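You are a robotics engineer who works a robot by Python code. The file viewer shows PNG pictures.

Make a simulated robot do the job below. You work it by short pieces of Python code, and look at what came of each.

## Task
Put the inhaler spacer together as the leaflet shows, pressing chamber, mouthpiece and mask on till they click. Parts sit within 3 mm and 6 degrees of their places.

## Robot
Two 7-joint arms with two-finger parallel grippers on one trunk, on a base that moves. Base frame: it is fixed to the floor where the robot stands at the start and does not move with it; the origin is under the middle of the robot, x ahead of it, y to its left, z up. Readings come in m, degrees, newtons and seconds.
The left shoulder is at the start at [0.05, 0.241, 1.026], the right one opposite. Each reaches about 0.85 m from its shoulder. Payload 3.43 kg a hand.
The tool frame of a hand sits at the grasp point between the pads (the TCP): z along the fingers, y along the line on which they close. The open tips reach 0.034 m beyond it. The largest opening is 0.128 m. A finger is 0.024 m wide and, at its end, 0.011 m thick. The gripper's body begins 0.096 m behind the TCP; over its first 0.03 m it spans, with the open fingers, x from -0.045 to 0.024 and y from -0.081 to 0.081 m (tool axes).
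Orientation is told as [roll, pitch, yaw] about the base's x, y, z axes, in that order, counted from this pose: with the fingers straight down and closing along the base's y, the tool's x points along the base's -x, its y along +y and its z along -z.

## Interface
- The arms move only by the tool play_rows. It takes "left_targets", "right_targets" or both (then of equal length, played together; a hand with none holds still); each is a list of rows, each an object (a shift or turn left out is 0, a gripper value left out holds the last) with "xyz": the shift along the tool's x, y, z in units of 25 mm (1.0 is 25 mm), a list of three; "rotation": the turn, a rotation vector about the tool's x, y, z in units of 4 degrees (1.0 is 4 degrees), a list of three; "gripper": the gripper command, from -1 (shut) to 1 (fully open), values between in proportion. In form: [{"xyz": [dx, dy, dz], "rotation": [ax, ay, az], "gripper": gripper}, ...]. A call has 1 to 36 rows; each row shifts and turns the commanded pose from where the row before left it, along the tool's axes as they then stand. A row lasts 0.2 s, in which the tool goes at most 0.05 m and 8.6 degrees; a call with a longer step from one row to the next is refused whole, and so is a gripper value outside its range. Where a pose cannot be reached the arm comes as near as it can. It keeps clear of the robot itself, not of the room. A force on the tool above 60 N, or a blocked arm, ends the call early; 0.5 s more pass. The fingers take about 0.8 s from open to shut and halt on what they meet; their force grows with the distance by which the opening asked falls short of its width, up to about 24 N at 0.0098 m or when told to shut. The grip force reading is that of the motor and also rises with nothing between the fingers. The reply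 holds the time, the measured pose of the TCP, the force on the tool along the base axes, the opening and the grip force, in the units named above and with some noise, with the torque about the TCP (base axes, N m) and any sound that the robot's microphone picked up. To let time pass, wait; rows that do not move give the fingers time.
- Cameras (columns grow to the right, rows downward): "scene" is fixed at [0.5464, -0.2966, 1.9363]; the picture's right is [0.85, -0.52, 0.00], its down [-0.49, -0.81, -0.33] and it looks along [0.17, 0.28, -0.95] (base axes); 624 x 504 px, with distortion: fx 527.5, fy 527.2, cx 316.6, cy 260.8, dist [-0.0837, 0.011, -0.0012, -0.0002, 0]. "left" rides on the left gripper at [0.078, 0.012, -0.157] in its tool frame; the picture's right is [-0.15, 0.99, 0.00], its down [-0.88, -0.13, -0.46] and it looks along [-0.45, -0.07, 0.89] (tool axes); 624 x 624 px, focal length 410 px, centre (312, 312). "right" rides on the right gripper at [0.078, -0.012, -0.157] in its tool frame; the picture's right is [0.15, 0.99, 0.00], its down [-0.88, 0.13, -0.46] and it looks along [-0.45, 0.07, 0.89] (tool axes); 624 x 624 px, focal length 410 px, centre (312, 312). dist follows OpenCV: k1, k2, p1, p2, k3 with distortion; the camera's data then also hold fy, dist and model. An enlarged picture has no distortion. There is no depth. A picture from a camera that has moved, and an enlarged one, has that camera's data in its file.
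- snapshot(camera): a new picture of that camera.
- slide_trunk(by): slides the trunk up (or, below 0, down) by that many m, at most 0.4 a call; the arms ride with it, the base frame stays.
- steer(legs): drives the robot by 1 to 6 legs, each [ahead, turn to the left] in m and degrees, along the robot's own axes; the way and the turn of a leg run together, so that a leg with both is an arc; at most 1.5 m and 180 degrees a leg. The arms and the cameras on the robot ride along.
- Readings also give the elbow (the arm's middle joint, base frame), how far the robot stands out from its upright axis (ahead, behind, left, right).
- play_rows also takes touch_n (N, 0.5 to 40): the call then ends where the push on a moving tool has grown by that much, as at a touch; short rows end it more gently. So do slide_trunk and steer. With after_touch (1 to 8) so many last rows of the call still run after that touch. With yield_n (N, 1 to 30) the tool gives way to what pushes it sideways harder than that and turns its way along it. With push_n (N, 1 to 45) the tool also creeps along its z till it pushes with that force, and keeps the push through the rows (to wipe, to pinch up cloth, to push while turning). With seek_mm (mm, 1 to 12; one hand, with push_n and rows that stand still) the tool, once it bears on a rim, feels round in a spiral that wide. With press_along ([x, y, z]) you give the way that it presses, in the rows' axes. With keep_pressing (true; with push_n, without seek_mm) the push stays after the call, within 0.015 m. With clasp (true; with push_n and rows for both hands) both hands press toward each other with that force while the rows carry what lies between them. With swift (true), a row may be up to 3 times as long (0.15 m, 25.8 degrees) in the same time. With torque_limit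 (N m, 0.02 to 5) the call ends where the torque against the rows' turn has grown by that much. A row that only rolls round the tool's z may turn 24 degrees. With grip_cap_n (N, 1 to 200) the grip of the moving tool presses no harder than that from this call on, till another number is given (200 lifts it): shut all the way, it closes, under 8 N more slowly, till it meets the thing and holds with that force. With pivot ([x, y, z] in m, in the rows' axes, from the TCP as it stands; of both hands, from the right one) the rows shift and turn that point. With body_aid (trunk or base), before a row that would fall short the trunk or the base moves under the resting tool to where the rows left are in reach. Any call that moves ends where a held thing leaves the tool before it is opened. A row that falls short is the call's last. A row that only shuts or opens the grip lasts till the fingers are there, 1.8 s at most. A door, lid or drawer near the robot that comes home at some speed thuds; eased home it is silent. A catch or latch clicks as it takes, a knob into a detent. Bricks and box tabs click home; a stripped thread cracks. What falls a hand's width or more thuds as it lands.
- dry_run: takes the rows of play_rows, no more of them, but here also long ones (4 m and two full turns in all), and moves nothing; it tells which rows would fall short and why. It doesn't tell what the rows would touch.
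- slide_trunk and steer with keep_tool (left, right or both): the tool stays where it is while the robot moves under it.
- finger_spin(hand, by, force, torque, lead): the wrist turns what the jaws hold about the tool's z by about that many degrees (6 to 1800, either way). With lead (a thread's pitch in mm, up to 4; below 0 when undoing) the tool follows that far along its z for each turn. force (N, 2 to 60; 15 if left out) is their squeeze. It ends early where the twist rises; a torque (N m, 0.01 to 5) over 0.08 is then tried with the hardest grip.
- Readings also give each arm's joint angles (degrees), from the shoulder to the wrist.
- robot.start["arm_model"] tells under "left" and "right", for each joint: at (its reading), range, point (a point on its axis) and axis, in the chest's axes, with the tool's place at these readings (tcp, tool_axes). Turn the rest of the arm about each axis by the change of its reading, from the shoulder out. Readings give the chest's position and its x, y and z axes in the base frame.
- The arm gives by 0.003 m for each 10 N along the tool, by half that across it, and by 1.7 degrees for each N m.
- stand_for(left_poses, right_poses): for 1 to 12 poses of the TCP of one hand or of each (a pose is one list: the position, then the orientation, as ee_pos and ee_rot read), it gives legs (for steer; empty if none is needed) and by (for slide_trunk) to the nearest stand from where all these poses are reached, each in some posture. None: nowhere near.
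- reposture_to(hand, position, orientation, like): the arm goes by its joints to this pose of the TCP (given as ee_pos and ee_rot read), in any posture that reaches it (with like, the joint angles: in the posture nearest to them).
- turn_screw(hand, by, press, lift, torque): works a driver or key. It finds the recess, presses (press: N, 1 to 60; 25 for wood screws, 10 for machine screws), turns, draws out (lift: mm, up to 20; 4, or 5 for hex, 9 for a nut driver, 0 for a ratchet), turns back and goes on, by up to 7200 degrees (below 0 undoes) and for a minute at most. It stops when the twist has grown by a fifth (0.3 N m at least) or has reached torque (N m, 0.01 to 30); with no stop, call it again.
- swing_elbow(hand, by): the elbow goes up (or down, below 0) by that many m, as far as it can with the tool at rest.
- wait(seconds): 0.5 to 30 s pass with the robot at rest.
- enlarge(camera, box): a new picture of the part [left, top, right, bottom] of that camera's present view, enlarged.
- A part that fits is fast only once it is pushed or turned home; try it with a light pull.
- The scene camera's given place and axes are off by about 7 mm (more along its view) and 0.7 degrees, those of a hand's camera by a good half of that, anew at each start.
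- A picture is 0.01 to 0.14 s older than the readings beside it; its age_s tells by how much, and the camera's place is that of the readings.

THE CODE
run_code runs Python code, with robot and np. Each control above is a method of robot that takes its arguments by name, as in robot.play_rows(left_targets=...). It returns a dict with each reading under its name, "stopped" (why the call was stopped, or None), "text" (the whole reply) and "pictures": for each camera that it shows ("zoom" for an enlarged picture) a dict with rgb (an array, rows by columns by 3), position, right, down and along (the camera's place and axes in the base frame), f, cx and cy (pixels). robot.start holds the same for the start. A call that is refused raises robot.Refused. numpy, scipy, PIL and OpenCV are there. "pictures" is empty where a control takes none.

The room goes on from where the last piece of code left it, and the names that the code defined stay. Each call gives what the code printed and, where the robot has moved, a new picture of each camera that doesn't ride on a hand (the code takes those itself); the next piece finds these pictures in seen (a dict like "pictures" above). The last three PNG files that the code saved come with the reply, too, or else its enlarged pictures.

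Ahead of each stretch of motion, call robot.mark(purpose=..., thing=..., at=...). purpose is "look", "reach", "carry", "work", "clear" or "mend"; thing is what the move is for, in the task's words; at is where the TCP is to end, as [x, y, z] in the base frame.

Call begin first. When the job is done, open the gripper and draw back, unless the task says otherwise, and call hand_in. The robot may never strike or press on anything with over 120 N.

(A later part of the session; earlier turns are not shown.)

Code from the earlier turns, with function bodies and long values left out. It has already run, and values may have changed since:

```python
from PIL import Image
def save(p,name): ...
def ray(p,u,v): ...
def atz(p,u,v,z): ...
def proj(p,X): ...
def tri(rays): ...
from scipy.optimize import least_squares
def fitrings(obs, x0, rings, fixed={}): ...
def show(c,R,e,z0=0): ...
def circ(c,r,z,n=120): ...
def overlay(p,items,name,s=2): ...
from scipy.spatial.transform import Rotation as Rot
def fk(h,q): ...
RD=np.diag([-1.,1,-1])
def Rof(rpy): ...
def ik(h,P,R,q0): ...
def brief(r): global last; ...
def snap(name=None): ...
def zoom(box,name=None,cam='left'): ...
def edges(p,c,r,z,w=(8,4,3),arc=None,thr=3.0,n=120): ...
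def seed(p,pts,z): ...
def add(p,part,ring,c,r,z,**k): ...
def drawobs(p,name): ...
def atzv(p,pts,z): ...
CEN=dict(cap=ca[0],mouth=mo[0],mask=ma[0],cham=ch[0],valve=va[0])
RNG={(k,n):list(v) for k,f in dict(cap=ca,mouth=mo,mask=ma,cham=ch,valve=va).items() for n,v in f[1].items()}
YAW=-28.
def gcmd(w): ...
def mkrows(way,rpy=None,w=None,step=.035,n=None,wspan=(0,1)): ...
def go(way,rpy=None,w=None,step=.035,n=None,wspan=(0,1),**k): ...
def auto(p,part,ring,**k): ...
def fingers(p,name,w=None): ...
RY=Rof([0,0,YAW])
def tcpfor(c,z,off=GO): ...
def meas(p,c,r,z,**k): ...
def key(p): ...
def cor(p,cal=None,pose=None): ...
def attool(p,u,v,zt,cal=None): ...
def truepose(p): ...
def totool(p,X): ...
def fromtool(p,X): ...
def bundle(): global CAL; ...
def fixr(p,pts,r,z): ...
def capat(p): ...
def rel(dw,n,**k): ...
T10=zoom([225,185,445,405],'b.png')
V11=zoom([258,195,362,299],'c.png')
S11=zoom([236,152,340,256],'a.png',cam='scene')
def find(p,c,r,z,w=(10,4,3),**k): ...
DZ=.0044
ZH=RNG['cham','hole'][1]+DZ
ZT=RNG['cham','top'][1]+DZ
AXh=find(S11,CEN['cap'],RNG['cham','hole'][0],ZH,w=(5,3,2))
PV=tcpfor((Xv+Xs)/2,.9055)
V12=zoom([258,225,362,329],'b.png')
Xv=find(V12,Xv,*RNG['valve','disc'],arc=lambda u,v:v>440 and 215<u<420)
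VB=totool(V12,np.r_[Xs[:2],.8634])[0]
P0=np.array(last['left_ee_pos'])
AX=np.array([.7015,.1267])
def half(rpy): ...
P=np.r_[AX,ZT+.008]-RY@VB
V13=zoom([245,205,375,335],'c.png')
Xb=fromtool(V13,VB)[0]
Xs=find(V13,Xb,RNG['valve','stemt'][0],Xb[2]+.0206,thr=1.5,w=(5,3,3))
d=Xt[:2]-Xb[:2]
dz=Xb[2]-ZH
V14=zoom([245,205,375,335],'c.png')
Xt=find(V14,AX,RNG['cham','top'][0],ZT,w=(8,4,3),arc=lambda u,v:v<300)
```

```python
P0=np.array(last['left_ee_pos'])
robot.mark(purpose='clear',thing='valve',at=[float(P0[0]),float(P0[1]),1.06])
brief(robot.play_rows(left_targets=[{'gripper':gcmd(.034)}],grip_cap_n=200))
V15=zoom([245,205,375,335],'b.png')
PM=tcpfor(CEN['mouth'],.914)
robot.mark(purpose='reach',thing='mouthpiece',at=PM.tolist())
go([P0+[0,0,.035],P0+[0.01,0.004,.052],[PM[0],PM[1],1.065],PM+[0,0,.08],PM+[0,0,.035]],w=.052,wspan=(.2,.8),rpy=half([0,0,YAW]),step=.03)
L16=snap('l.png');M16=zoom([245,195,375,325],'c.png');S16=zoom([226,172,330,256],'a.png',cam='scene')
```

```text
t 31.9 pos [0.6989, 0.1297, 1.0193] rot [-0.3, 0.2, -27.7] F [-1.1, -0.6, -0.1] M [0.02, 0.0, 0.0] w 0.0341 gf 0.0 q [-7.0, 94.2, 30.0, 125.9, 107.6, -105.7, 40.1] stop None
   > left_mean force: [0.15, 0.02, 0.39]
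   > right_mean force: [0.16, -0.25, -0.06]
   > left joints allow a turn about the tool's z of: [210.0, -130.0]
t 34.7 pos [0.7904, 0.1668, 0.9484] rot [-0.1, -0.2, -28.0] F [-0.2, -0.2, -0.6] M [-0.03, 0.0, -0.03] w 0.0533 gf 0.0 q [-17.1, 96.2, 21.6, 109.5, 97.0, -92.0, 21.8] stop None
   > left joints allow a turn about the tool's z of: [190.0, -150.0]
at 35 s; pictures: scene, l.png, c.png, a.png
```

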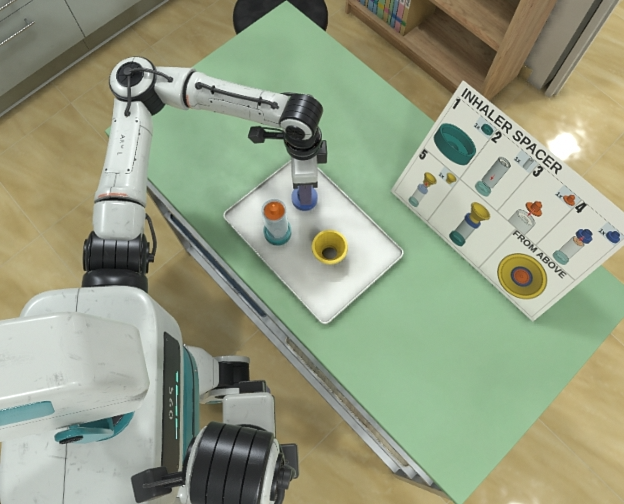

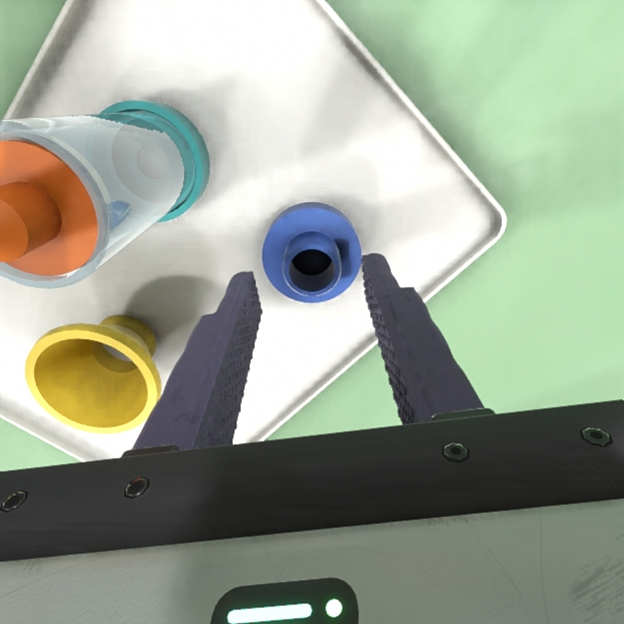

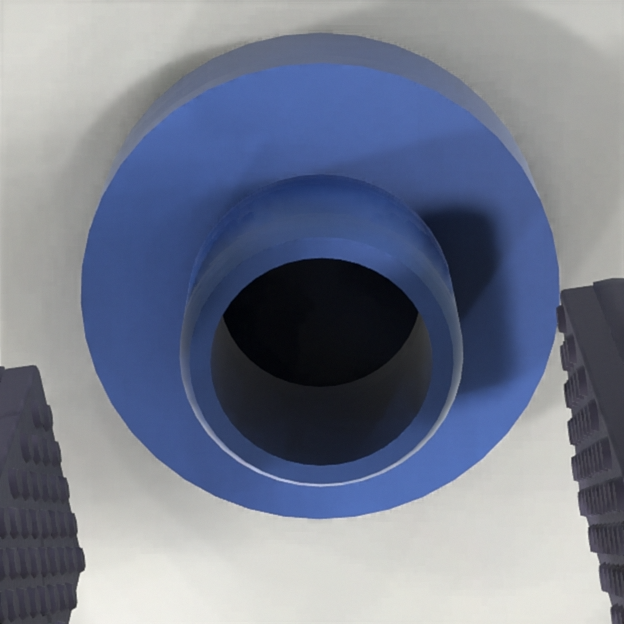

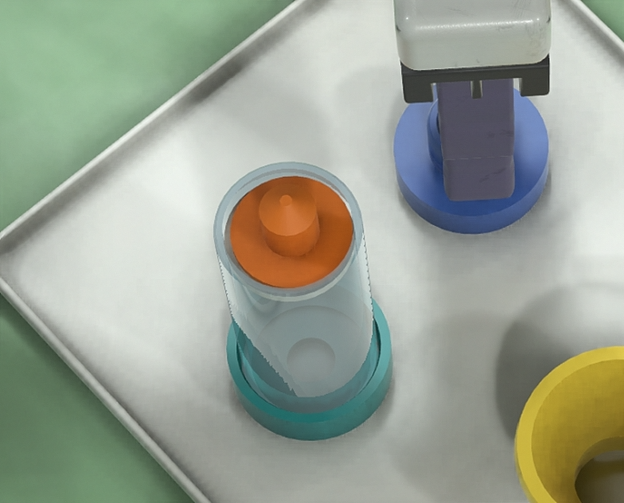

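```python
Xm=find(M16,CEN['mouth'],*RNG['mouth','top']);Xi=find(M16,CEN['mouth'],*RNG['mouth','tubein'])
AXt=find(S16,AX,RNG['cham','top'][0],ZT,w=(3,2),arc=lambda u,v:v<260)
AXc=find(S16,AX,*RNG['cap','top'],w=(3,2),arc=lambda u,v:v>355)
find(S16,AX,RNG['valve','stemt'][0],ZH+.0206,w=(4,2),thr=1.5)
PM=tcpfor((Xm+Xi)/2,.9145);print(PM)
go([PM],n=5,w=.046,rpy=half([0,0,YAW]))
brief(robot.play_rows(left_targets=[{'gripper':-1}]))
M17=zoom([235,205,385,355],'b.png')
Xi=find(M17,Xi,*RNG['mouth','tubein']);Xm=find(M17,Xm,*RNG['mouth','top'],arc=lambda u,v:v<200 or (v>480 and 220<u<420))
MB=totool(M17,np.r_[(Xi+Xm)[:2]/2,.8634])[0];MI=totool(M17,Xi)[0];RM=list(last['left_ee_rot']);print(MB)
assert .027<last['left_grip_width']<.034
P0=np.array(last['left_ee_pos']);P=np.r_[AX,ZT+.007]-RY@MB
rows=mkrows([P0+[0,0,.12],P0+[0,0,.175],[P[0],P[1],1.09],P+[0,0,.02],P],rpy=[RM[0],RM[1],YAW])
t=robot.dry_run(left_targets=rows)['text'];print(t)
if 'every row' in t:
    robot.mark(purpose='carry',thing='mouthpiece',at=[float(P[0]),float(P[1]),1.02])
    brief(robot.play_rows(left_targets=rows))
    L18=snap('l.png');M18=zoom([225,165,405,345],'c.png');S18=zoom([226,166,330,250],'a.png',cam='scene')
```

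```text
found [0.7933 0.1663 0.8788] d 57.6 n 119 e 0.1 tool [-2.6  1.  69.6]
   found [0.7933 0.1663 0.8988] d 24.7 n 120 e 0.04 tool [-2.6  1.  49.6]
   found [0.7018 0.127  0.9808] d 49.9 n 78 e 0.13 tool [ 59.4 -76.8 -32.5]
   found [0.7017 0.1267 0.8808] d 59.9 n 49 e 0.09 tool [ 59.8 -77.   67.6]
   found [0.7027 0.1267 0.9954] d 18.9 n 106 e 0.1 tool [ 58.4 -76.7 -47.1]
[0.78987687 0.16835131 0.9145    ]
t 36.1 pos [0.7893, 0.1707, 0.9142] rot [0.0, -0.1, -28.0] F [0.1, 0.2, -0.8] M [-0.01, 0.01, -0.01] w 0.0461 gf 0.1 q [-19.5, 94.6, 19.0, 109.9, 93.8, -87.9, 21.6] stop None
   > left joints allow a turn about the tool's z of: [190.0, -150.0]
t 37.4 pos [0.7894, 0.1707, 0.9142] rot [0.0, -0.1, -28.0] F [0.1, 0.3, 0.5] M [0.0, 0.0, 0.01] w 0.0306 gf 24.0 q [-19.5, 94.6, 19.0, 109.9, 93.8, -87.9, 21.5] stop None
   > left_mean force: [0.09, 0.05, 0.01]
   > right_mean force: [0.08, 0.0, -0.07]
   > left joints allow a turn about the tool's z of: [190.0, -150.0]
   found [0.7929 0.1659 0.8988] d 25.9 n 32 e 0.47 tool [-5.4 -2.6 15.4]
   found [0.7946 0.1677 0.8788] d 57.8 n 55 e 0.06 tool [-6.  -0.2 35.4]
[-0.00562027 -0.00143098  0.05080989]
every row is in reach
t 40.2 pos [0.6989, 0.1293, 1.0383] rot [0.0, -0.1, -28.0] F [1.1, 0.8, -0.5] M [-0.01, 0.02, 0.03] w 0.0306 gf 23.5 q [-3.8, 97.3, 29.1, 124.4, 110.8, -106.2, 39.7] stop None
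   > left joints allow a turn about the tool's z of: [210.0, -160.0]
at 40 s; pictures: scene, l.png, c.png, a.png
```

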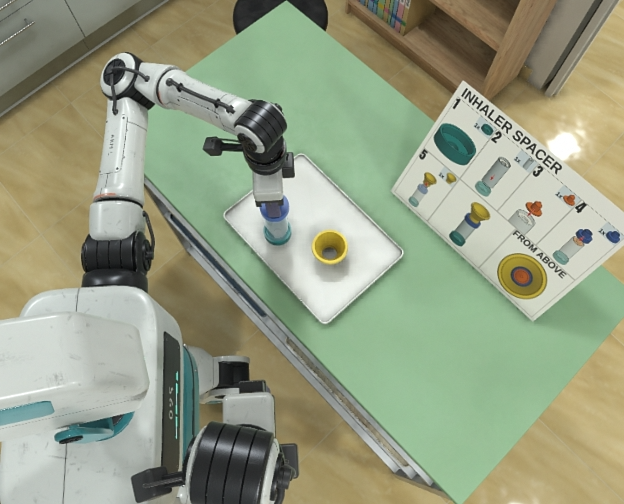

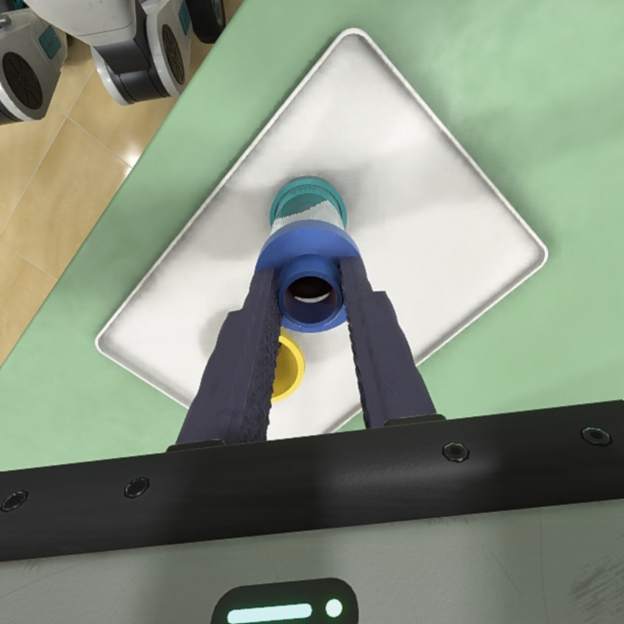

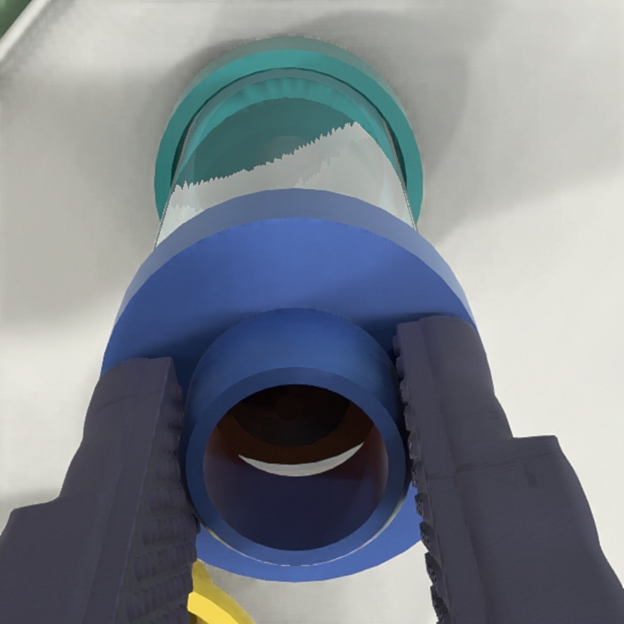

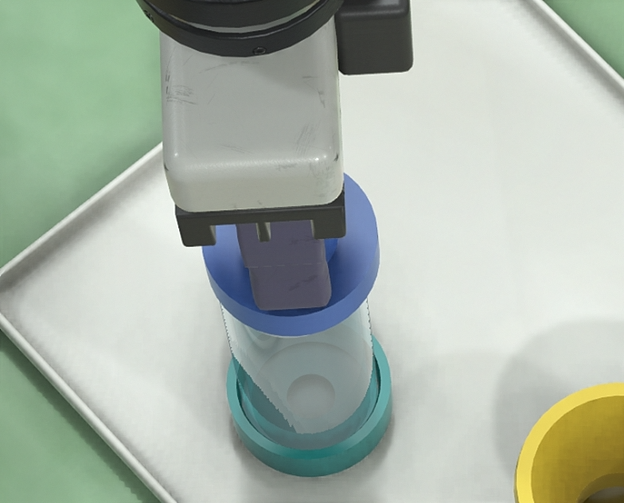

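```python
MB=np.array([-.006,-.0002,.0508]);Xb=fromtool(M18,MB)[0];print(Xb)
a=find(M18,Xb,RNG['mouth','top'][0],Xb[2]+.0154,w=(5,3),arc=lambda u,v:v<310 or (v>550 and 215<u<400))
b=find(M18,Xb,RNG['mouth','tubein'][0],Xb[2]+.0354,w=(5,3))
c=find(M18,AX,*RNG['cap','top'],w=(5,3),arc=lambda u,v:v<215)
s=find(S18,Xb,RNG['mouth','top'][0],Xb[2]+.0154,w=(5,3),arc=lambda u,v:(u>348) or (v>255 and u<245) or v>311)
print(c-a,AXt-s)
```

```text
[0.70418207 0.12626496 0.98751055]
   found [0.7036 0.1276 1.0029] d 57.8 n 32 e 0.04 tool [-4.9  0.7 35.4]
   found [0.7035 0.1276 1.0229] d 24.7 n 105 e 0.05 tool [-4.9  0.7 15.4]
   found [0.7014 0.1275 0.8808] d 59.8 n 67 e 0.06 tool [ -2.8  -0.5 157.5]
   found [0.7037 0.1262 1.0029] d 57.8 n 55 e 0.14 tool [-5.6 -0.4 35.4]
[-0.0021825  -0.00009796 -0.12215188] [-0.00188077  0.00078226 -0.02210538]
at 40 s; pictures: none, as the robot has not moved
```

```python
brief(robot.play_rows(left_targets=rel([-.002,.0003,-.004],2)))
M19=zoom([225,165,405,345],'c.png');S19=zoom([226,166,330,250],'a.png',cam='scene')
MB=np.array([-.0049,.0007,.0508]);Xb=fromtool(M19,MB)[0];print(Xb)
a=find(M19,Xb,RNG['mouth','top'][0],Xb[2]+.0154,w=(8,3),arc=lambda u,v:v<310 or (v>550 and 215<u<400))
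c=find(M19,AX,*RNG['cap','top'],w=(8,3),arc=lambda u,v:v<215)
s=find(S19,Xb,RNG['mouth','top'][0],Xb[2]+.0154,w=(5,3),arc=lambda u,v:(u>348) or (v>260 and u<240) or v>315)
print(c-a,AXt-s)
```

```text
t 40.9 pos [0.6978, 0.1295, 1.0342] rot [0.0, -0.1, -28.0] F [0.0, -0.2, 0.0] M [0.04, 0.01, -0.02] w 0.0306 gf 23.6 q [-3.6, 96.3, 28.9, 125.2, 110.2, -106.4, 40.2] stop None
   > left joints allow a turn about the tool's z of: [210.0, -130.0]
[0.70253335 0.12777603 0.98340863]
   found [0.7004 0.1276 0.9988] d 57.6 n 58 e 0.07 tool [-3.1 -0.4 35.4]
   found [0.7004 0.1276 0.8808] d 59.6 n 64 e 0.07 tool [ -2.9  -0.5 153.4]
   found [0.7016 0.1264 0.9988] d 57.9 n 58 e 0.14 tool [-4.7 -0.9 35.4]
[-0.00002075 -0.00008563 -0.11804996] [ 0.0002097   0.00061767 -0.01800346]
at 41 s; pictures: scene, c.png, a.png
```

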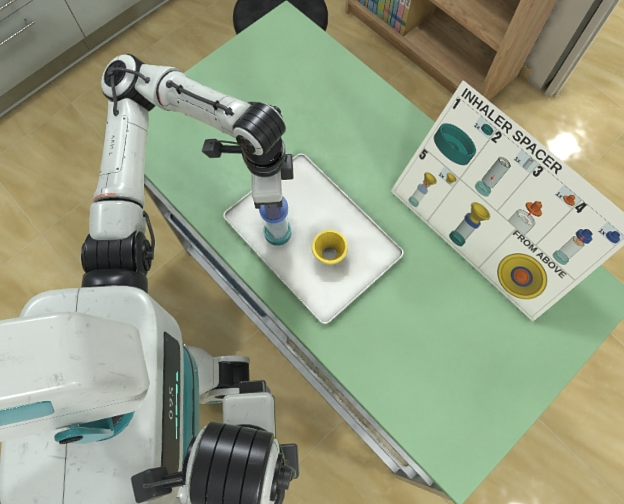

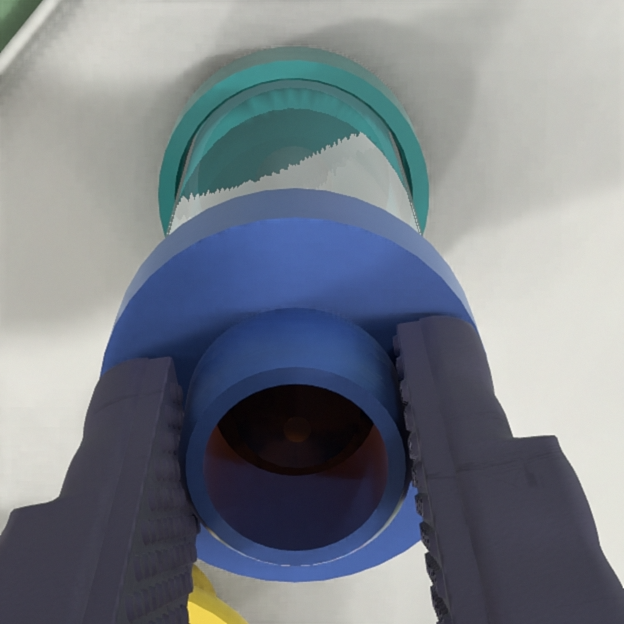

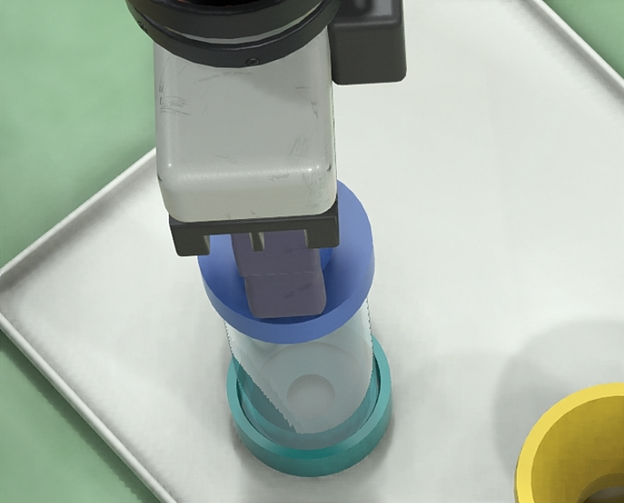

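```python
robot.mark(purpose='work',thing='mouthpiece',at=[.6978,.1295,1.0195])
brief(robot.play_rows(left_targets=[{}]*9,push_n=20))
M20=zoom([225,165,405,345],'c.png');S20=zoom([226,166,330,250],'a.png',cam='scene')
print(fromtool(M20,MB))
```

```text
t 42.9 pos [0.6973, 0.1285, 1.0217] rot [0.2, -0.4, -27.8] F [-0.1, 1.4, 19.1] M [0.0, 0.05, 0.04] w 0.0306 gf 24.1 q [-4.0, 94.4, 27.7, 126.4, 107.8, -105.9, 40.3] stop None
   > left_mean force: [-0.33, 0.73, 11.94]
   > right_mean force: [0.02, 0.07, 0.12]
   > left joints allow a turn about the tool's z of: [210.0, -130.0]
   > heard: snap
[[0.70235721 0.12682543 0.9709382 ]]
at 43 s; pictures: scene, c.png, a.png
```

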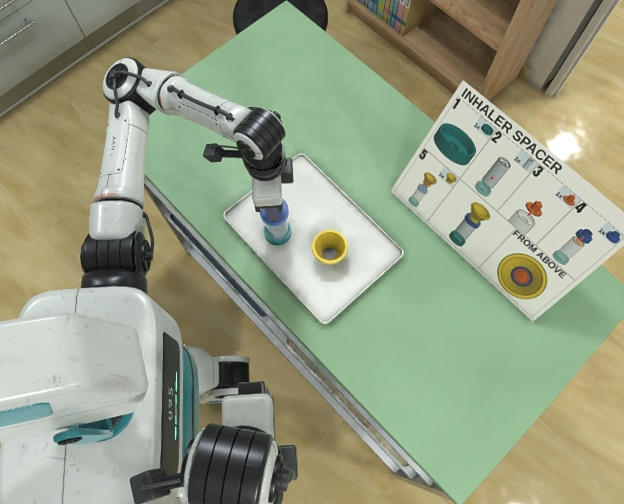

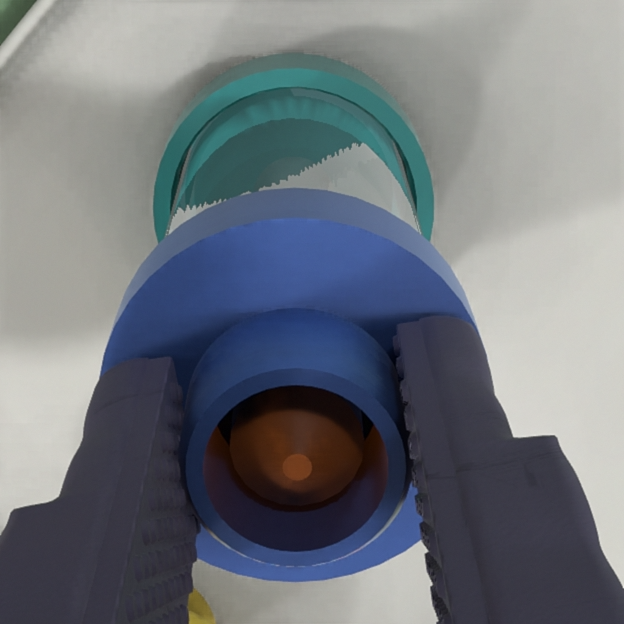

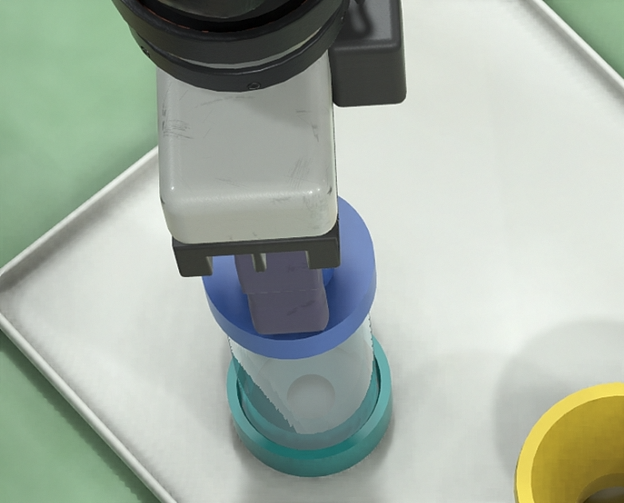

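```python
robot.mark(purpose='work',thing='mouthpiece',at=[.6975,.129,1.027])
brief(robot.play_rows(left_targets=rel([0,0,.011],3)))
M21=zoom([225,165,405,345],'c.png')
for p in (M20,M21):
    X=fromtool(p,totool(M20,np.r_[AX,RNG['cap','top'][1]]))[0];find(p,X,RNG['cap','top'][0],X[2],w=(8,3),arc=lambda u,v:v<215)
```

```text
t 44.0 pos [0.696, 0.1295, 1.026] rot [0.1, -0.1, -27.9] F [0.4, 0.1, -0.9] M [-0.01, 0.03, -0.03] w 0.0306 gf 23.8 q [-3.7, 95.1, 27.8, 126.1, 108.8, -106.0, 40.3] stop None
   > left joints allow a turn about the tool's z of: [210.0, -130.0]
   found [0.7004 0.1285 0.8808] d 59.7 n 61 e 0.05 tool [ -1.7   1.  141. ]
   found [0.6996 0.1271 0.885 ] d 59.4 n 61 e 0.09 tool [ -4.1  -0.6 141. ]
at 44 s; pictures: scene, c.png
```

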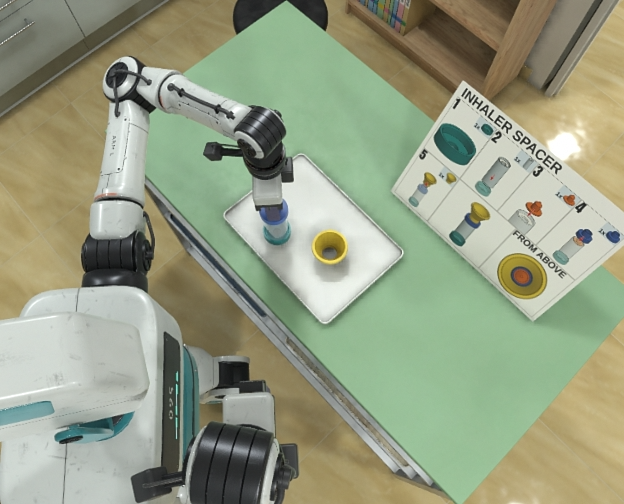

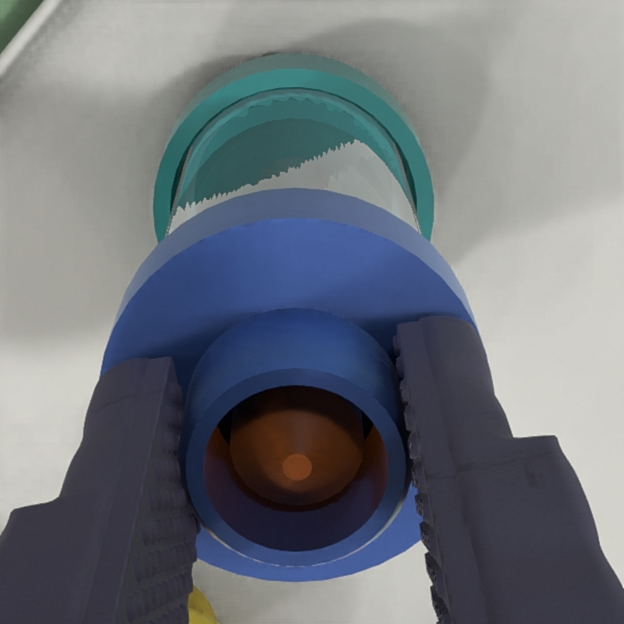

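```python
robot.mark(purpose='carry',thing='mouthpiece',at=[.696,.1295,1.022])
brief(robot.play_rows(left_targets=rel([0,0,-.0042],3)))
P0=np.array(last['left_ee_pos'])
robot.mark(purpose='clear',thing='mouthpiece',at=[float(P0[0]),float(P0[1]),1.065])
brief(robot.play_rows(left_targets=[{'gripper':gcmd(.05)}]))
PK=tcpfor(CEN['mask'],.925)
robot.mark(purpose='reach',thing='mask',at=PK.tolist())
go([P0+[0,0,.035],P0+[0.006,-0.008,.05],[PK[0],PK[1],1.065],PK+[0,0,.08],PK+[0,0,.038]],w=.1,wspan=(.15,.85),rpy=half([0,0,YAW]),step=.03)
L22=snap('l.png');K22=zoom([220,170,400,350],'c.png');S22=zoom([226,166,330,250],'a.png',cam='scene')
```

```text
t 44.7 pos [0.697, 0.1299, 1.0229] rot [0.0, -0.2, -28.0] F [0.1, 0.1, 2.6] M [-0.01, -0.03, -0.01] w 0.0306 gf 24.3 q [-3.8, 94.6, 27.5, 126.3, 108.1, -106.0, 40.3] stop None
   > left joints allow a turn about the tool's z of: [210.0, -130.0]
t 45.5 pos [0.6969, 0.1299, 1.0228] rot [0.0, -0.2, -28.0] F [0.9, 0.6, 2.4] M [0.03, -0.02, 0.01] w 0.0496 gf 0.1 q [-3.8, 94.5, 27.5, 126.4, 108.1, -106.0, 40.3] stop None
   > left_mean force: [-0.2, -0.02, 1.97]
   > right_mean force: [-0.06, 0.06, 0.14]
   > left joints allow a turn about the tool's z of: [210.0, -130.0]
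t 48.3 pos [0.7666, 0.0262, 0.9609] rot [0.1, -0.1, -27.9] F [0.6, -0.8, 0.0] M [-0.01, -0.02, 0.0] w 0.0985 gf 0.0 q [-35.8, 126.0, 32.4, 111.6, 114.1, -72.2, 38.5] stop None
   > left joints allow a turn about the tool's z of: [210.0, -150.0]
at 48 s; pictures: scene, l.png, c.png, a.png
```

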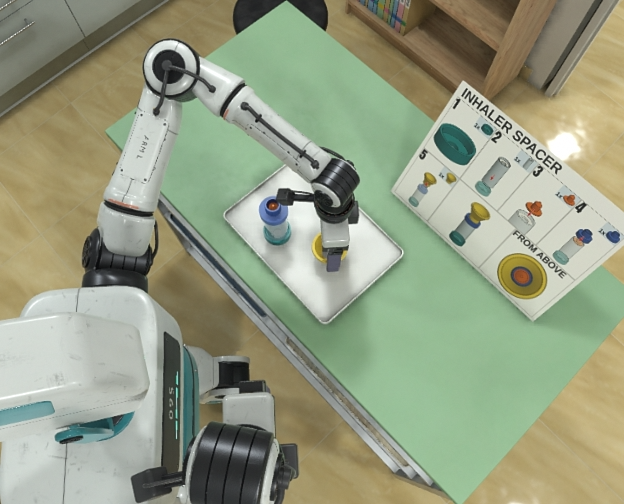

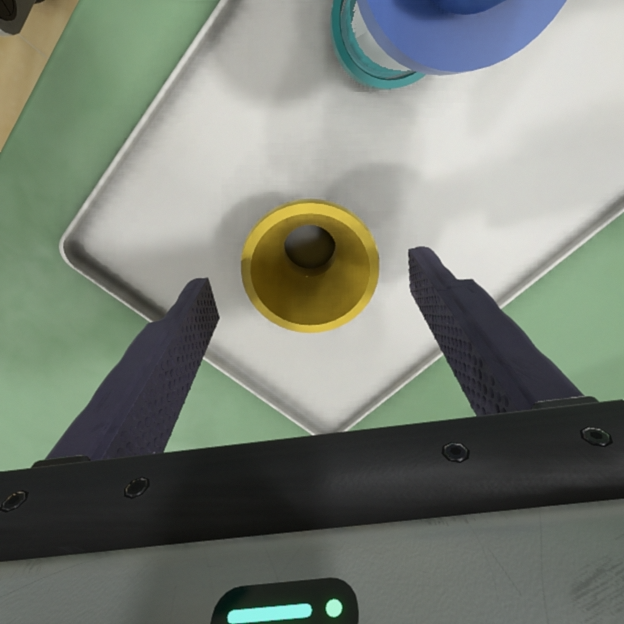

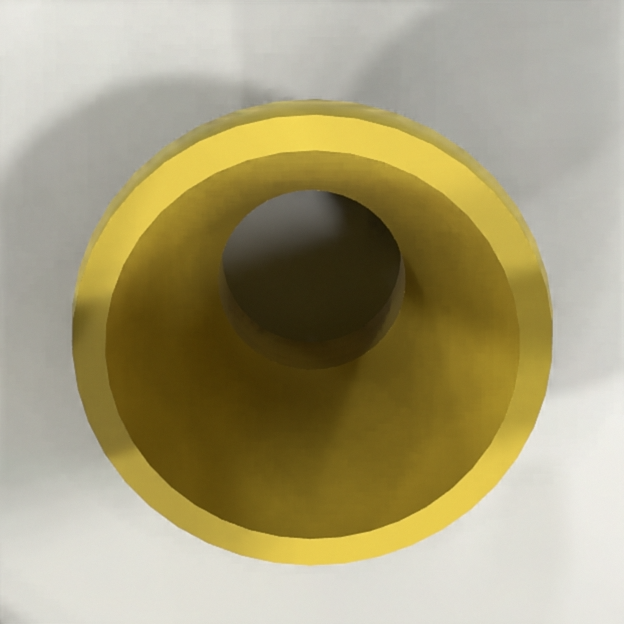

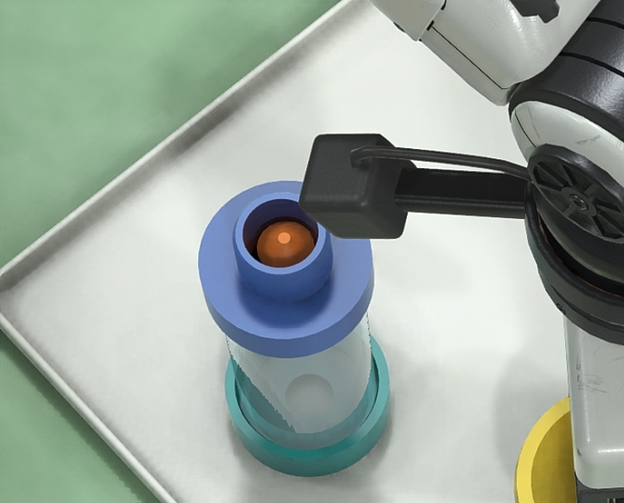

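```python
Xk=find(K22,CEN['mask'],*RNG['mask','topin']);find(K22,Xk,*RNG['mask','top'],w=(4,3))
AXc=find(S22,AX,*RNG['cap','top'],w=(4,2),arc=lambda u,v:v>392)
ZF=.9709+.0154;ZU=.9709+.0354
AXf=find(S22,AXc,RNG['mouth','top'][0],ZF,w=(4,2),arc=lambda u,v:u<295 or v>245)
AXu=find(S22,AXc,RNG['mouth','tubein'][0],ZU,w=(4,2),arc=lambda u,v:u<295 or v>240)
PK=tcpfor(Xk,.922);print(PK)
go([PK],n=5,w=.09,rpy=half([0,0,YAW]))
brief(robot.play_rows(left_targets=[{'gripper':-1}]))
K23=zoom([205,185,425,405],'b.png')
Xg=fromtool(K23,[totool(K23,Xk)[0][0],-.0003,0])[0]
Xk=find(K23,Xg,*RNG['mask','topin'],w=(12,4,3))
KB=totool(K23,np.r_[Xk[:2],.8634])[0];KT=totool(K23,Xk)[0];RK=list(last['left_ee_rot']);print(KB)
assert .069<last['left_grip_width']<.077
P0=np.array(last['left_ee_pos']);P=np.r_[AXu[:2],ZU+.008]-RY@KB
rows=mkrows([P0+[0,0,.13],P0+[0,0,.185],[P[0],P[1],1.105],P+[0,0,.015],P],rpy=[RK[0],RK[1],YAW])
t=robot.dry_run(left_targets=rows)['text'];print(t)
if 'every row' in t:
    robot.mark(purpose='carry',thing='mask',at=[float(P[0]),float(P[1]),1.05])
    brief(robot.play_rows(left_targets=rows))
    L24=snap('l.png');K24=zoom([205,185,425,405],'c.png');S24=zoom([226,162,330,246],'a.png',cam='scene')
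```

```text
found [0.7719 0.026  0.9123] d 63.9 n 120 e 0.17 tool [-4.7  2.2 48.6]
   found [0.772 0.026 0.912] d 74.1 n 114 e 0.06 tool [-4.8  2.2 48.9]
   found [0.701  0.1269 0.8808] d 59.9 n 53 e 0.1 tool [105.2  58.2  80.1]
   found [0.7011 0.127  0.9863] d 57.8 n 91 e 0.1 tool [105.   58.5 -25.5]
   found [0.7012 0.127  1.0063] d 24.8 n 93 e 0.07 tool [104.9  58.6 -45.5]
[0.76845403 0.02805298 0.922     ]
t 49.8 pos [0.7705, 0.027, 0.9218] rot [0.1, 0.0, -27.9] F [-0.1, 0.9, 0.2] M [0.0, 0.02, 0.0] w 0.0916 gf 0.0 q [-40.4, 126.2, 30.5, 112.1, 110.6, -66.8, 39.4] stop None
   > left joints allow a turn about the tool's z of: [210.0, -140.0]
t 50.9 pos [0.7706, 0.0269, 0.9221] rot [0.1, 0.0, -27.9] F [-0.2, 0.2, 0.4] M [0.01, -0.01, 0.01] w 0.0734 gf 24.1 q [-40.4, 126.2, 30.5, 112.1, 110.6, -66.8, 39.4] stop None
   > left_mean force: [0.06, 0.01, 0.19]
   > right_mean force: [0.03, -0.11, 0.15]
   > left joints allow a turn about the tool's z of: [210.0, -140.0]
   found [0.7726 0.0271 0.9123] d 64.0 n 95 e 0.26 tool [-1.7  1.1  9.8]
[-0.00170396  0.00097392  0.05870179]
every row is in reach
t 53.9 pos [0.7003, 0.1272, 1.0721] rot [0.1, 0.0, -27.9] F [0.3, -0.5, -0.5] M [-0.02, 0.0, -0.02] w 0.0734 gf 24.2 q [1.2, 104.3, 26.2, 120.7, 117.1, -105.1, 37.6] stop None
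   > left joints allow a turn about the tool's z of: [210.0, -160.0]
at 54 s; pictures: scene, l.png, c.png, a.png
```

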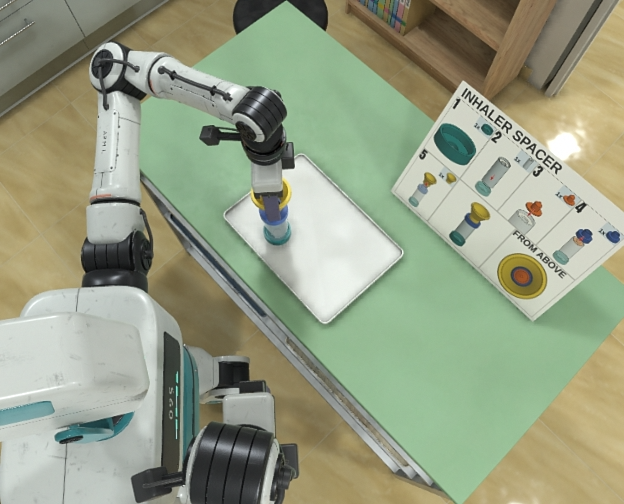

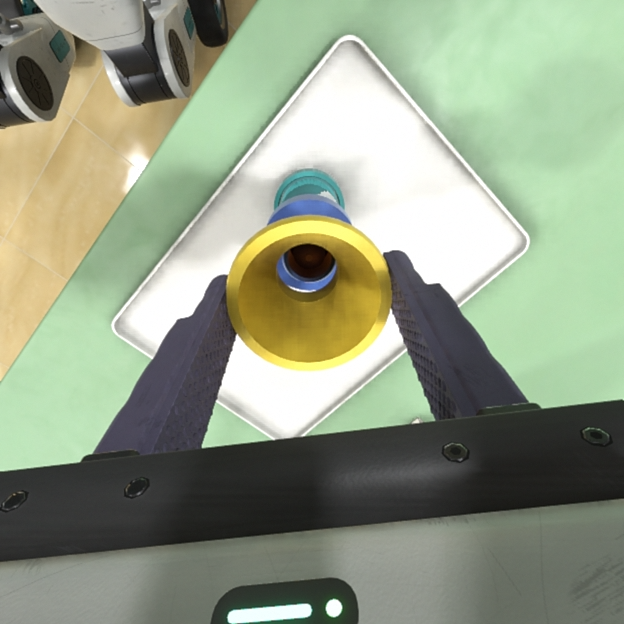

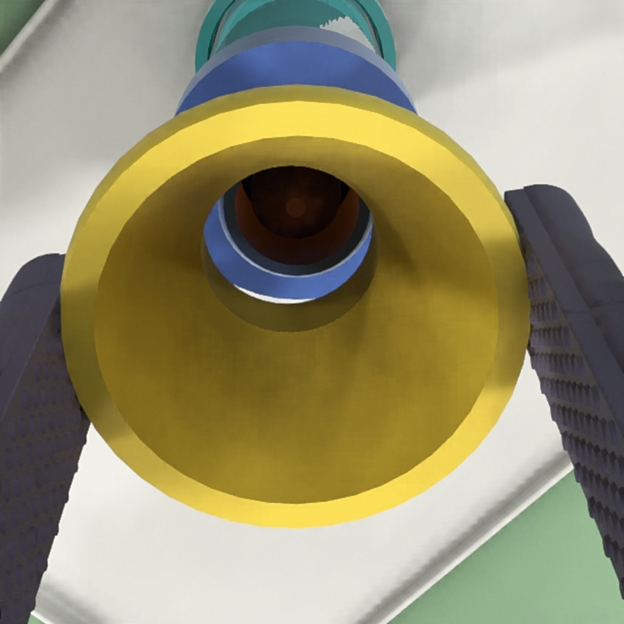

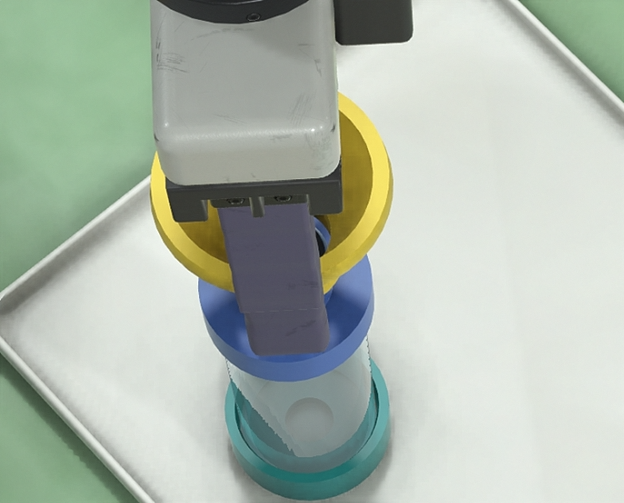

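```python
N24=zoom([255,195,363,303],'c.png')
# neck geometry from the standing mask
Xk0=np.array([.7719,.026])
for nm,pts in dict(bot=[(222,268),(245,319),(312,347),(380,317),(402,268)],neck=[(312,190),(250,213),(375,212),(312,369),(240,335),(385,335),(405,280)]).items():
    for z in (.8634,.875,.88): c,r,_=seed(cor(K22),pts,z);print(nm,z,np.round((c-Xk0)*1000,1),round(r*2000,1))
Xt=fromtool(K24,KT)[0];Xt=find(K24,Xt,RNG['mask','topin'][0],Xt[2],w=(8,4,3));find(K24,Xt,RNG['mask','top'][0],Xt[2],w=(4,3))
find(K23,Xk,*RNG['mask','top'],w=(8,4,3))
Xs=find(S24,Xt,RNG['mask','topin'][0],Xt[2],w=(5,3),arc=lambda u,v:u>345 or (v>228 and u<215))
Image.fromarray(np.hstack([K23['rgb'],K24['rgb']]).astype('uint8')).save('b.png')
```

```text
bot 0.8634 [ 0.4 -0.3] 33.5
bot 0.875 [-2.6  1.9] 32.0
bot 0.88 [-3.9  2.9] 31.3
neck 0.8634 [ 3.5 -2.4] 34.8
neck 0.875 [ 0.3 -0.1] 33.2
neck 0.88 [-1.   0.8] 32.5
   found [0.702  0.1272 1.0623] d 64.1 n 101 e 0.31 tool [-1.5  0.8  9.8]
   found [0.7018 0.127  1.0623] d 74.4 n 89 e 0.23 tool [-1.4  0.5  9.8]
   found [0.7725 0.0268 0.912 ] d 74.3 n 89 e 0.2 tool [-1.8  0.8 10.1]
   found [0.7022 0.1268 1.0623] d 63.4 n 38 e 0.13 tool [-1.8  0.5  9.8]
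at 54 s; pictures: c.png, b.png
```

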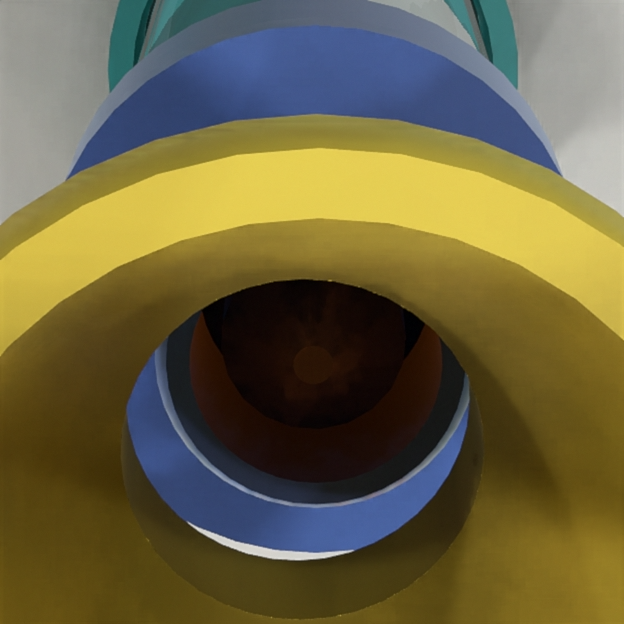

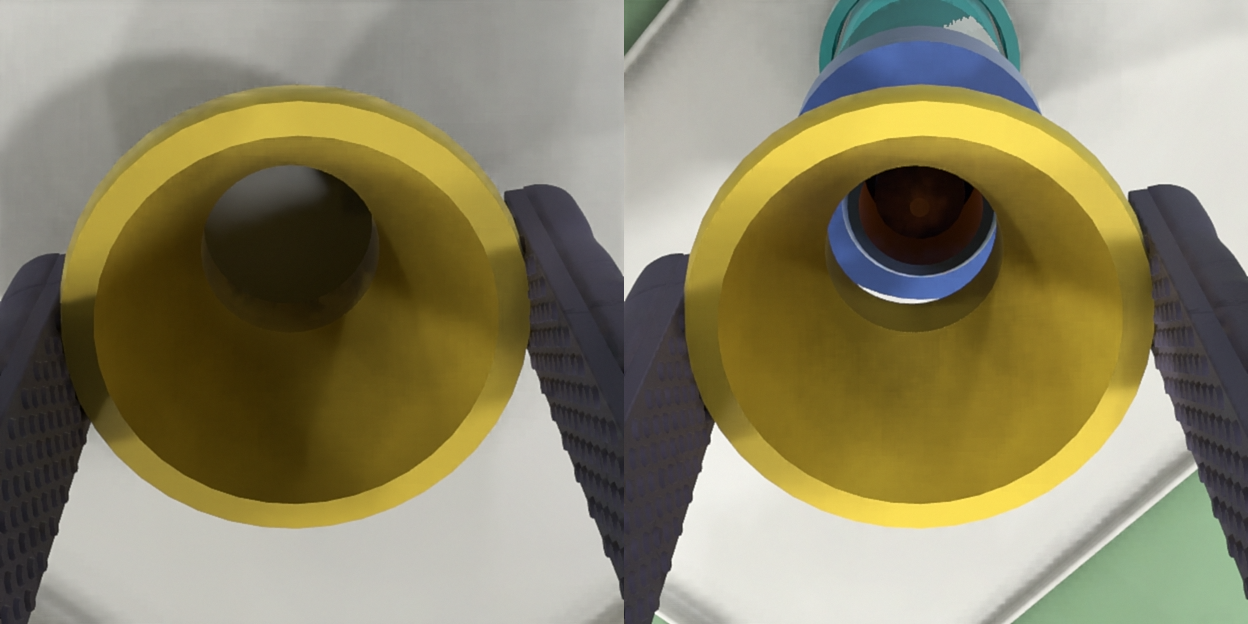

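```python
def epts(p,pts,z,**k):
    q=cor(p);c,r,_=seed(q,pts,z);return edges(q,c,r,z,**k)[0]
def posefit(obs,X0):
    def res(x):
        n=np.array([x[3],x[4],1.]);n/=np.linalg.norm(n);out=[]
        for p,pts,r,h in obs:
            q=cor(p);d=q['along']+np.outer((pts[:,0]-q['cx'])/q['f'],q['right'])+np.outer((pts[:,1]-q['cy'])/q['f'],q['down'])
            C=x[:3]+h*n;P=q['position']+d*(((C-q['position'])@n)/(d@n))[:,None];out.append((np.linalg.norm(P-C,axis=1)-r)*1000)
        return np.concatenate(out)
    s=least_squares(res,np.r_[X0,0,0],x_scale=[.001]*3+[.01]*2,loss='soft_l1',f_scale=.15)
    print('base',np.round(s.x[:3],4),'lean x,y deg',np.round(np.degrees(s.x[3:]),2),'rms',round(float(np.sqrt(np.mean(s.fun**2))),3));return s.x
o22=[(K22,meas(K22,Xk0,*RNG['mask','top'],w=(4,3))[2],.03705,.0487),(K22,meas(K22,Xk0,*RNG['mask','topin'],w=(4,3))[2],.03185,.0487),
     (K22,epts(K22,[(312,190),(250,213),(375,212),(312,369),(240,335),(385,335),(405,280)],.876,w=(4,3),thr=1.5),.0165,.0125)]
posefit(o22,np.r_[Xk0,.8634])
zb=Xt[2]-.0487
nb=epts(N24,[(126,420),(150,488),(200,532),(297,561),(400,527),(450,472),(469,405)],zb,w=(5,3),arc=lambda u,v:v>425)
nt=epts(N24,[(121,455),(175,325),(310,279),(440,335),(483,455),(300,618)],zb+.0125,w=(5,3),thr=1.5,arc=lambda u,v:v<370 or v>470)
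o24=[(K24,meas(K24,Xt,.03705,Xt[2],w=(4,3))[2],.03705,.0487),(K24,meas(K24,Xt,.03185,Xt[2],w=(4,3))[2],.03185,.0487),(N24,nt,.0165,.0125),(N24,nb,.0165,0)]
xk=posefit(o24,np.r_[Xt[:2],zb]);print('neck bottom',fixr(N24,nb,.0165,zb),seed(cor(N24),nb,zb))
ti=epts(N24,[(190,360),(215,432),(315,482),(415,430),(442,355)],ZU,w=(4,3),thr=1.5,arc=lambda u,v:v>350)
print('tube',fixr(N24,ti,.01235,ZU));find(N24,AXu,RNG['mouth','top'][0],ZF,w=(8,4,3),arc=lambda u,v:v<160)
```

```text
base [0.7719 0.0259 0.8638] lean x,y deg [-0.14  0.19] rms 0.092
base [0.7011 0.1261 1.0141] lean x,y deg [1.02 1.67] rms 0.158
neck bottom (array([0.70088552, 0.12598327, 1.01360229]), 0.046670375618589506) (array([0.70088228, 0.12598683]), np.float64(0.016504102061862688), np.float64(1.0136022854921538))
tube (array([0.70108004, 0.12814564, 1.0063    ]), 0.06453558618997997)
   found [0.7009 0.1282 0.9863] d 57.8 n 39 e 0.04 tool [-0.1  1.  85.8]
at 54 s; pictures: none, as the robot has not moved
```

```python
E=Rot.from_rotvec(np.radians([1.55,-1.0,0])).as_matrix();T=np.array(last['left_ee_pos']);B=np.array([.7009,.1260,zb])
Tn=B+[.0001,.002,-.004]-E@(B-T);rpy=Rot.from_matrix(E@Rof(last['left_ee_rot'])@RD).as_euler('xyz',degrees=True);print(Tn,rpy)
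KBt=totool(K24,B)[0];KTt=totool(K24,Xt)[0]
go([Tn],rpy=rpy,n=3)
N25=zoom([255,195,363,303],'c.png');K25=zoom([205,185,425,405]);S25=zoom([226,162,330,246],'a.png',cam='scene')
Bn=fromtool(K25,KBt)[0]
xk=posefit([({id(K24):K25,id(N24):N25}[id(p)],pts,r,h) for p,pts,r,h in o24],Bn);print('neck',fixr(N25,nb,.0165,Bn[2]))
find(N25,[.701,.128],.01235,ZU,w=(10,4,3),thr=1.5,arc=lambda u,v:v>380);find(N25,[.701,.128],RNG['mouth','top'][0],ZF,w=(10,4,3),arc=lambda u,v:v<150)
find(S25,AXu,RNG['mask','topin'][0],Bn[2]+.0487,w=(5,3),arc=lambda u,v:u>345 or (v>232 and u<215))
```

```text
[0.69937901 0.12761746 1.06809167] [  1.93777123  -0.15844725 -27.90254133]
t 54.9 pos [0.6986, 0.1289, 1.0683] rot [1.7, 0.0, -28.0] F [-0.2, -0.7, -0.3] M [0.01, -0.05, 0.01] w 0.0734 gf 23.8 q [1.0, 104.8, 26.0, 121.9, 116.2, -104.9, 38.3] stop None
   > left joints allow a turn about the tool's z of: [210.0, -160.0]
base [0.7002 0.1279 1.0104] lean x,y deg [0.28 0.39] rms 0.158
neck (array([0.70011871, 0.12787046, 1.00980332]), 0.032720657577328165)
   found [0.7001 0.1281 1.0063] d 24.9 n 62 e 0.05 tool [-1.7 -1.9 62. ]
   found [0.7    0.1281 0.9863] d 57.6 n 34 e 0.03 tool [-1.6 -2.5 82. ]
   found [0.7016 0.1278 1.0585] d 63.7 n 35 e 0.08 tool [-3.1  0.2  9.8]
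at 55 s; pictures: scene, c.png, a.png
```

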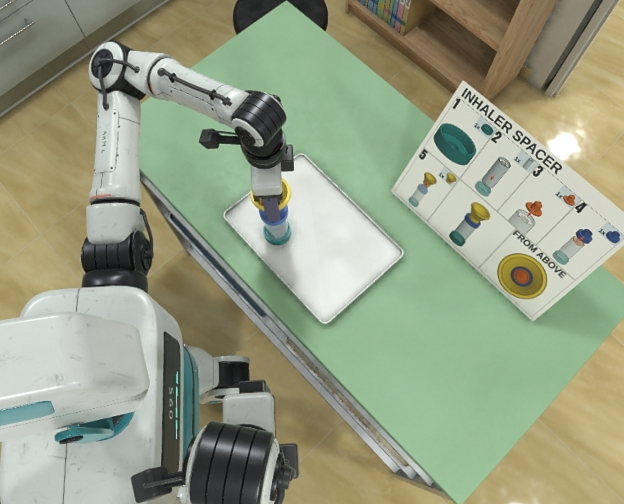

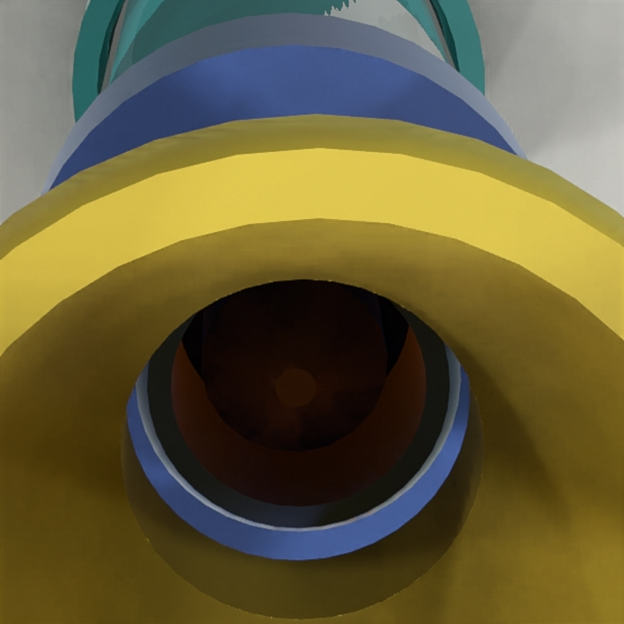

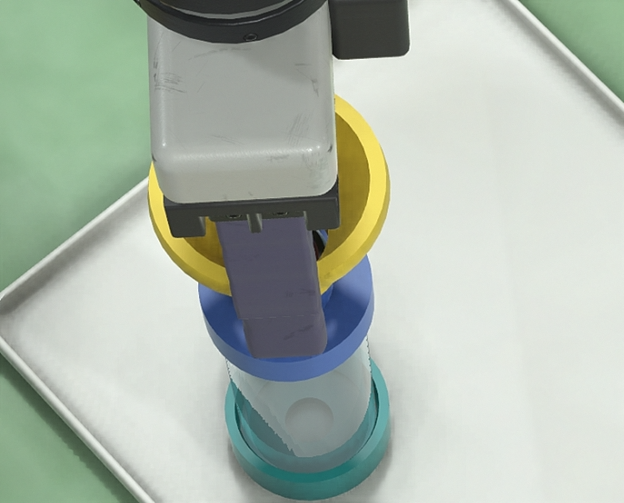

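```python
robot.mark(purpose='work',thing='mask',at=[.6986,.1289,1.05])
pa=(Rof(last['left_ee_rot']).T@np.array([0,0,-1.])).tolist()
brief(robot.play_rows(left_targets=[{}]*10,push_n=20,press_along=pa))
K26=zoom([195,165,425,395],'c.png');S26=zoom([226,162,330,246],'a.png',cam='scene')
print(fromtool(K26,KBt))
```

```text
t 57.1 pos [0.6979, 0.1287, 1.0438] rot [2.0, -0.4, -28.1] F [-0.2, 0.4, 18.0] M [0.12, 0.02, -0.03] w 0.0734 gf 23.9 q [0.8, 101.6, 23.6, 124.6, 112.1, -103.6, 39.3] stop None
   > left_mean force: [0.01, 0.44, 10.06]
   > right_mean force: [0.15, -0.06, -0.14]
   > left joints allow a turn about the tool's z of: [210.0, -160.0]
   > heard: snap
[[0.69976973 0.12901686 0.98531764]]
at 57 s; pictures: scene, c.png, a.png
```

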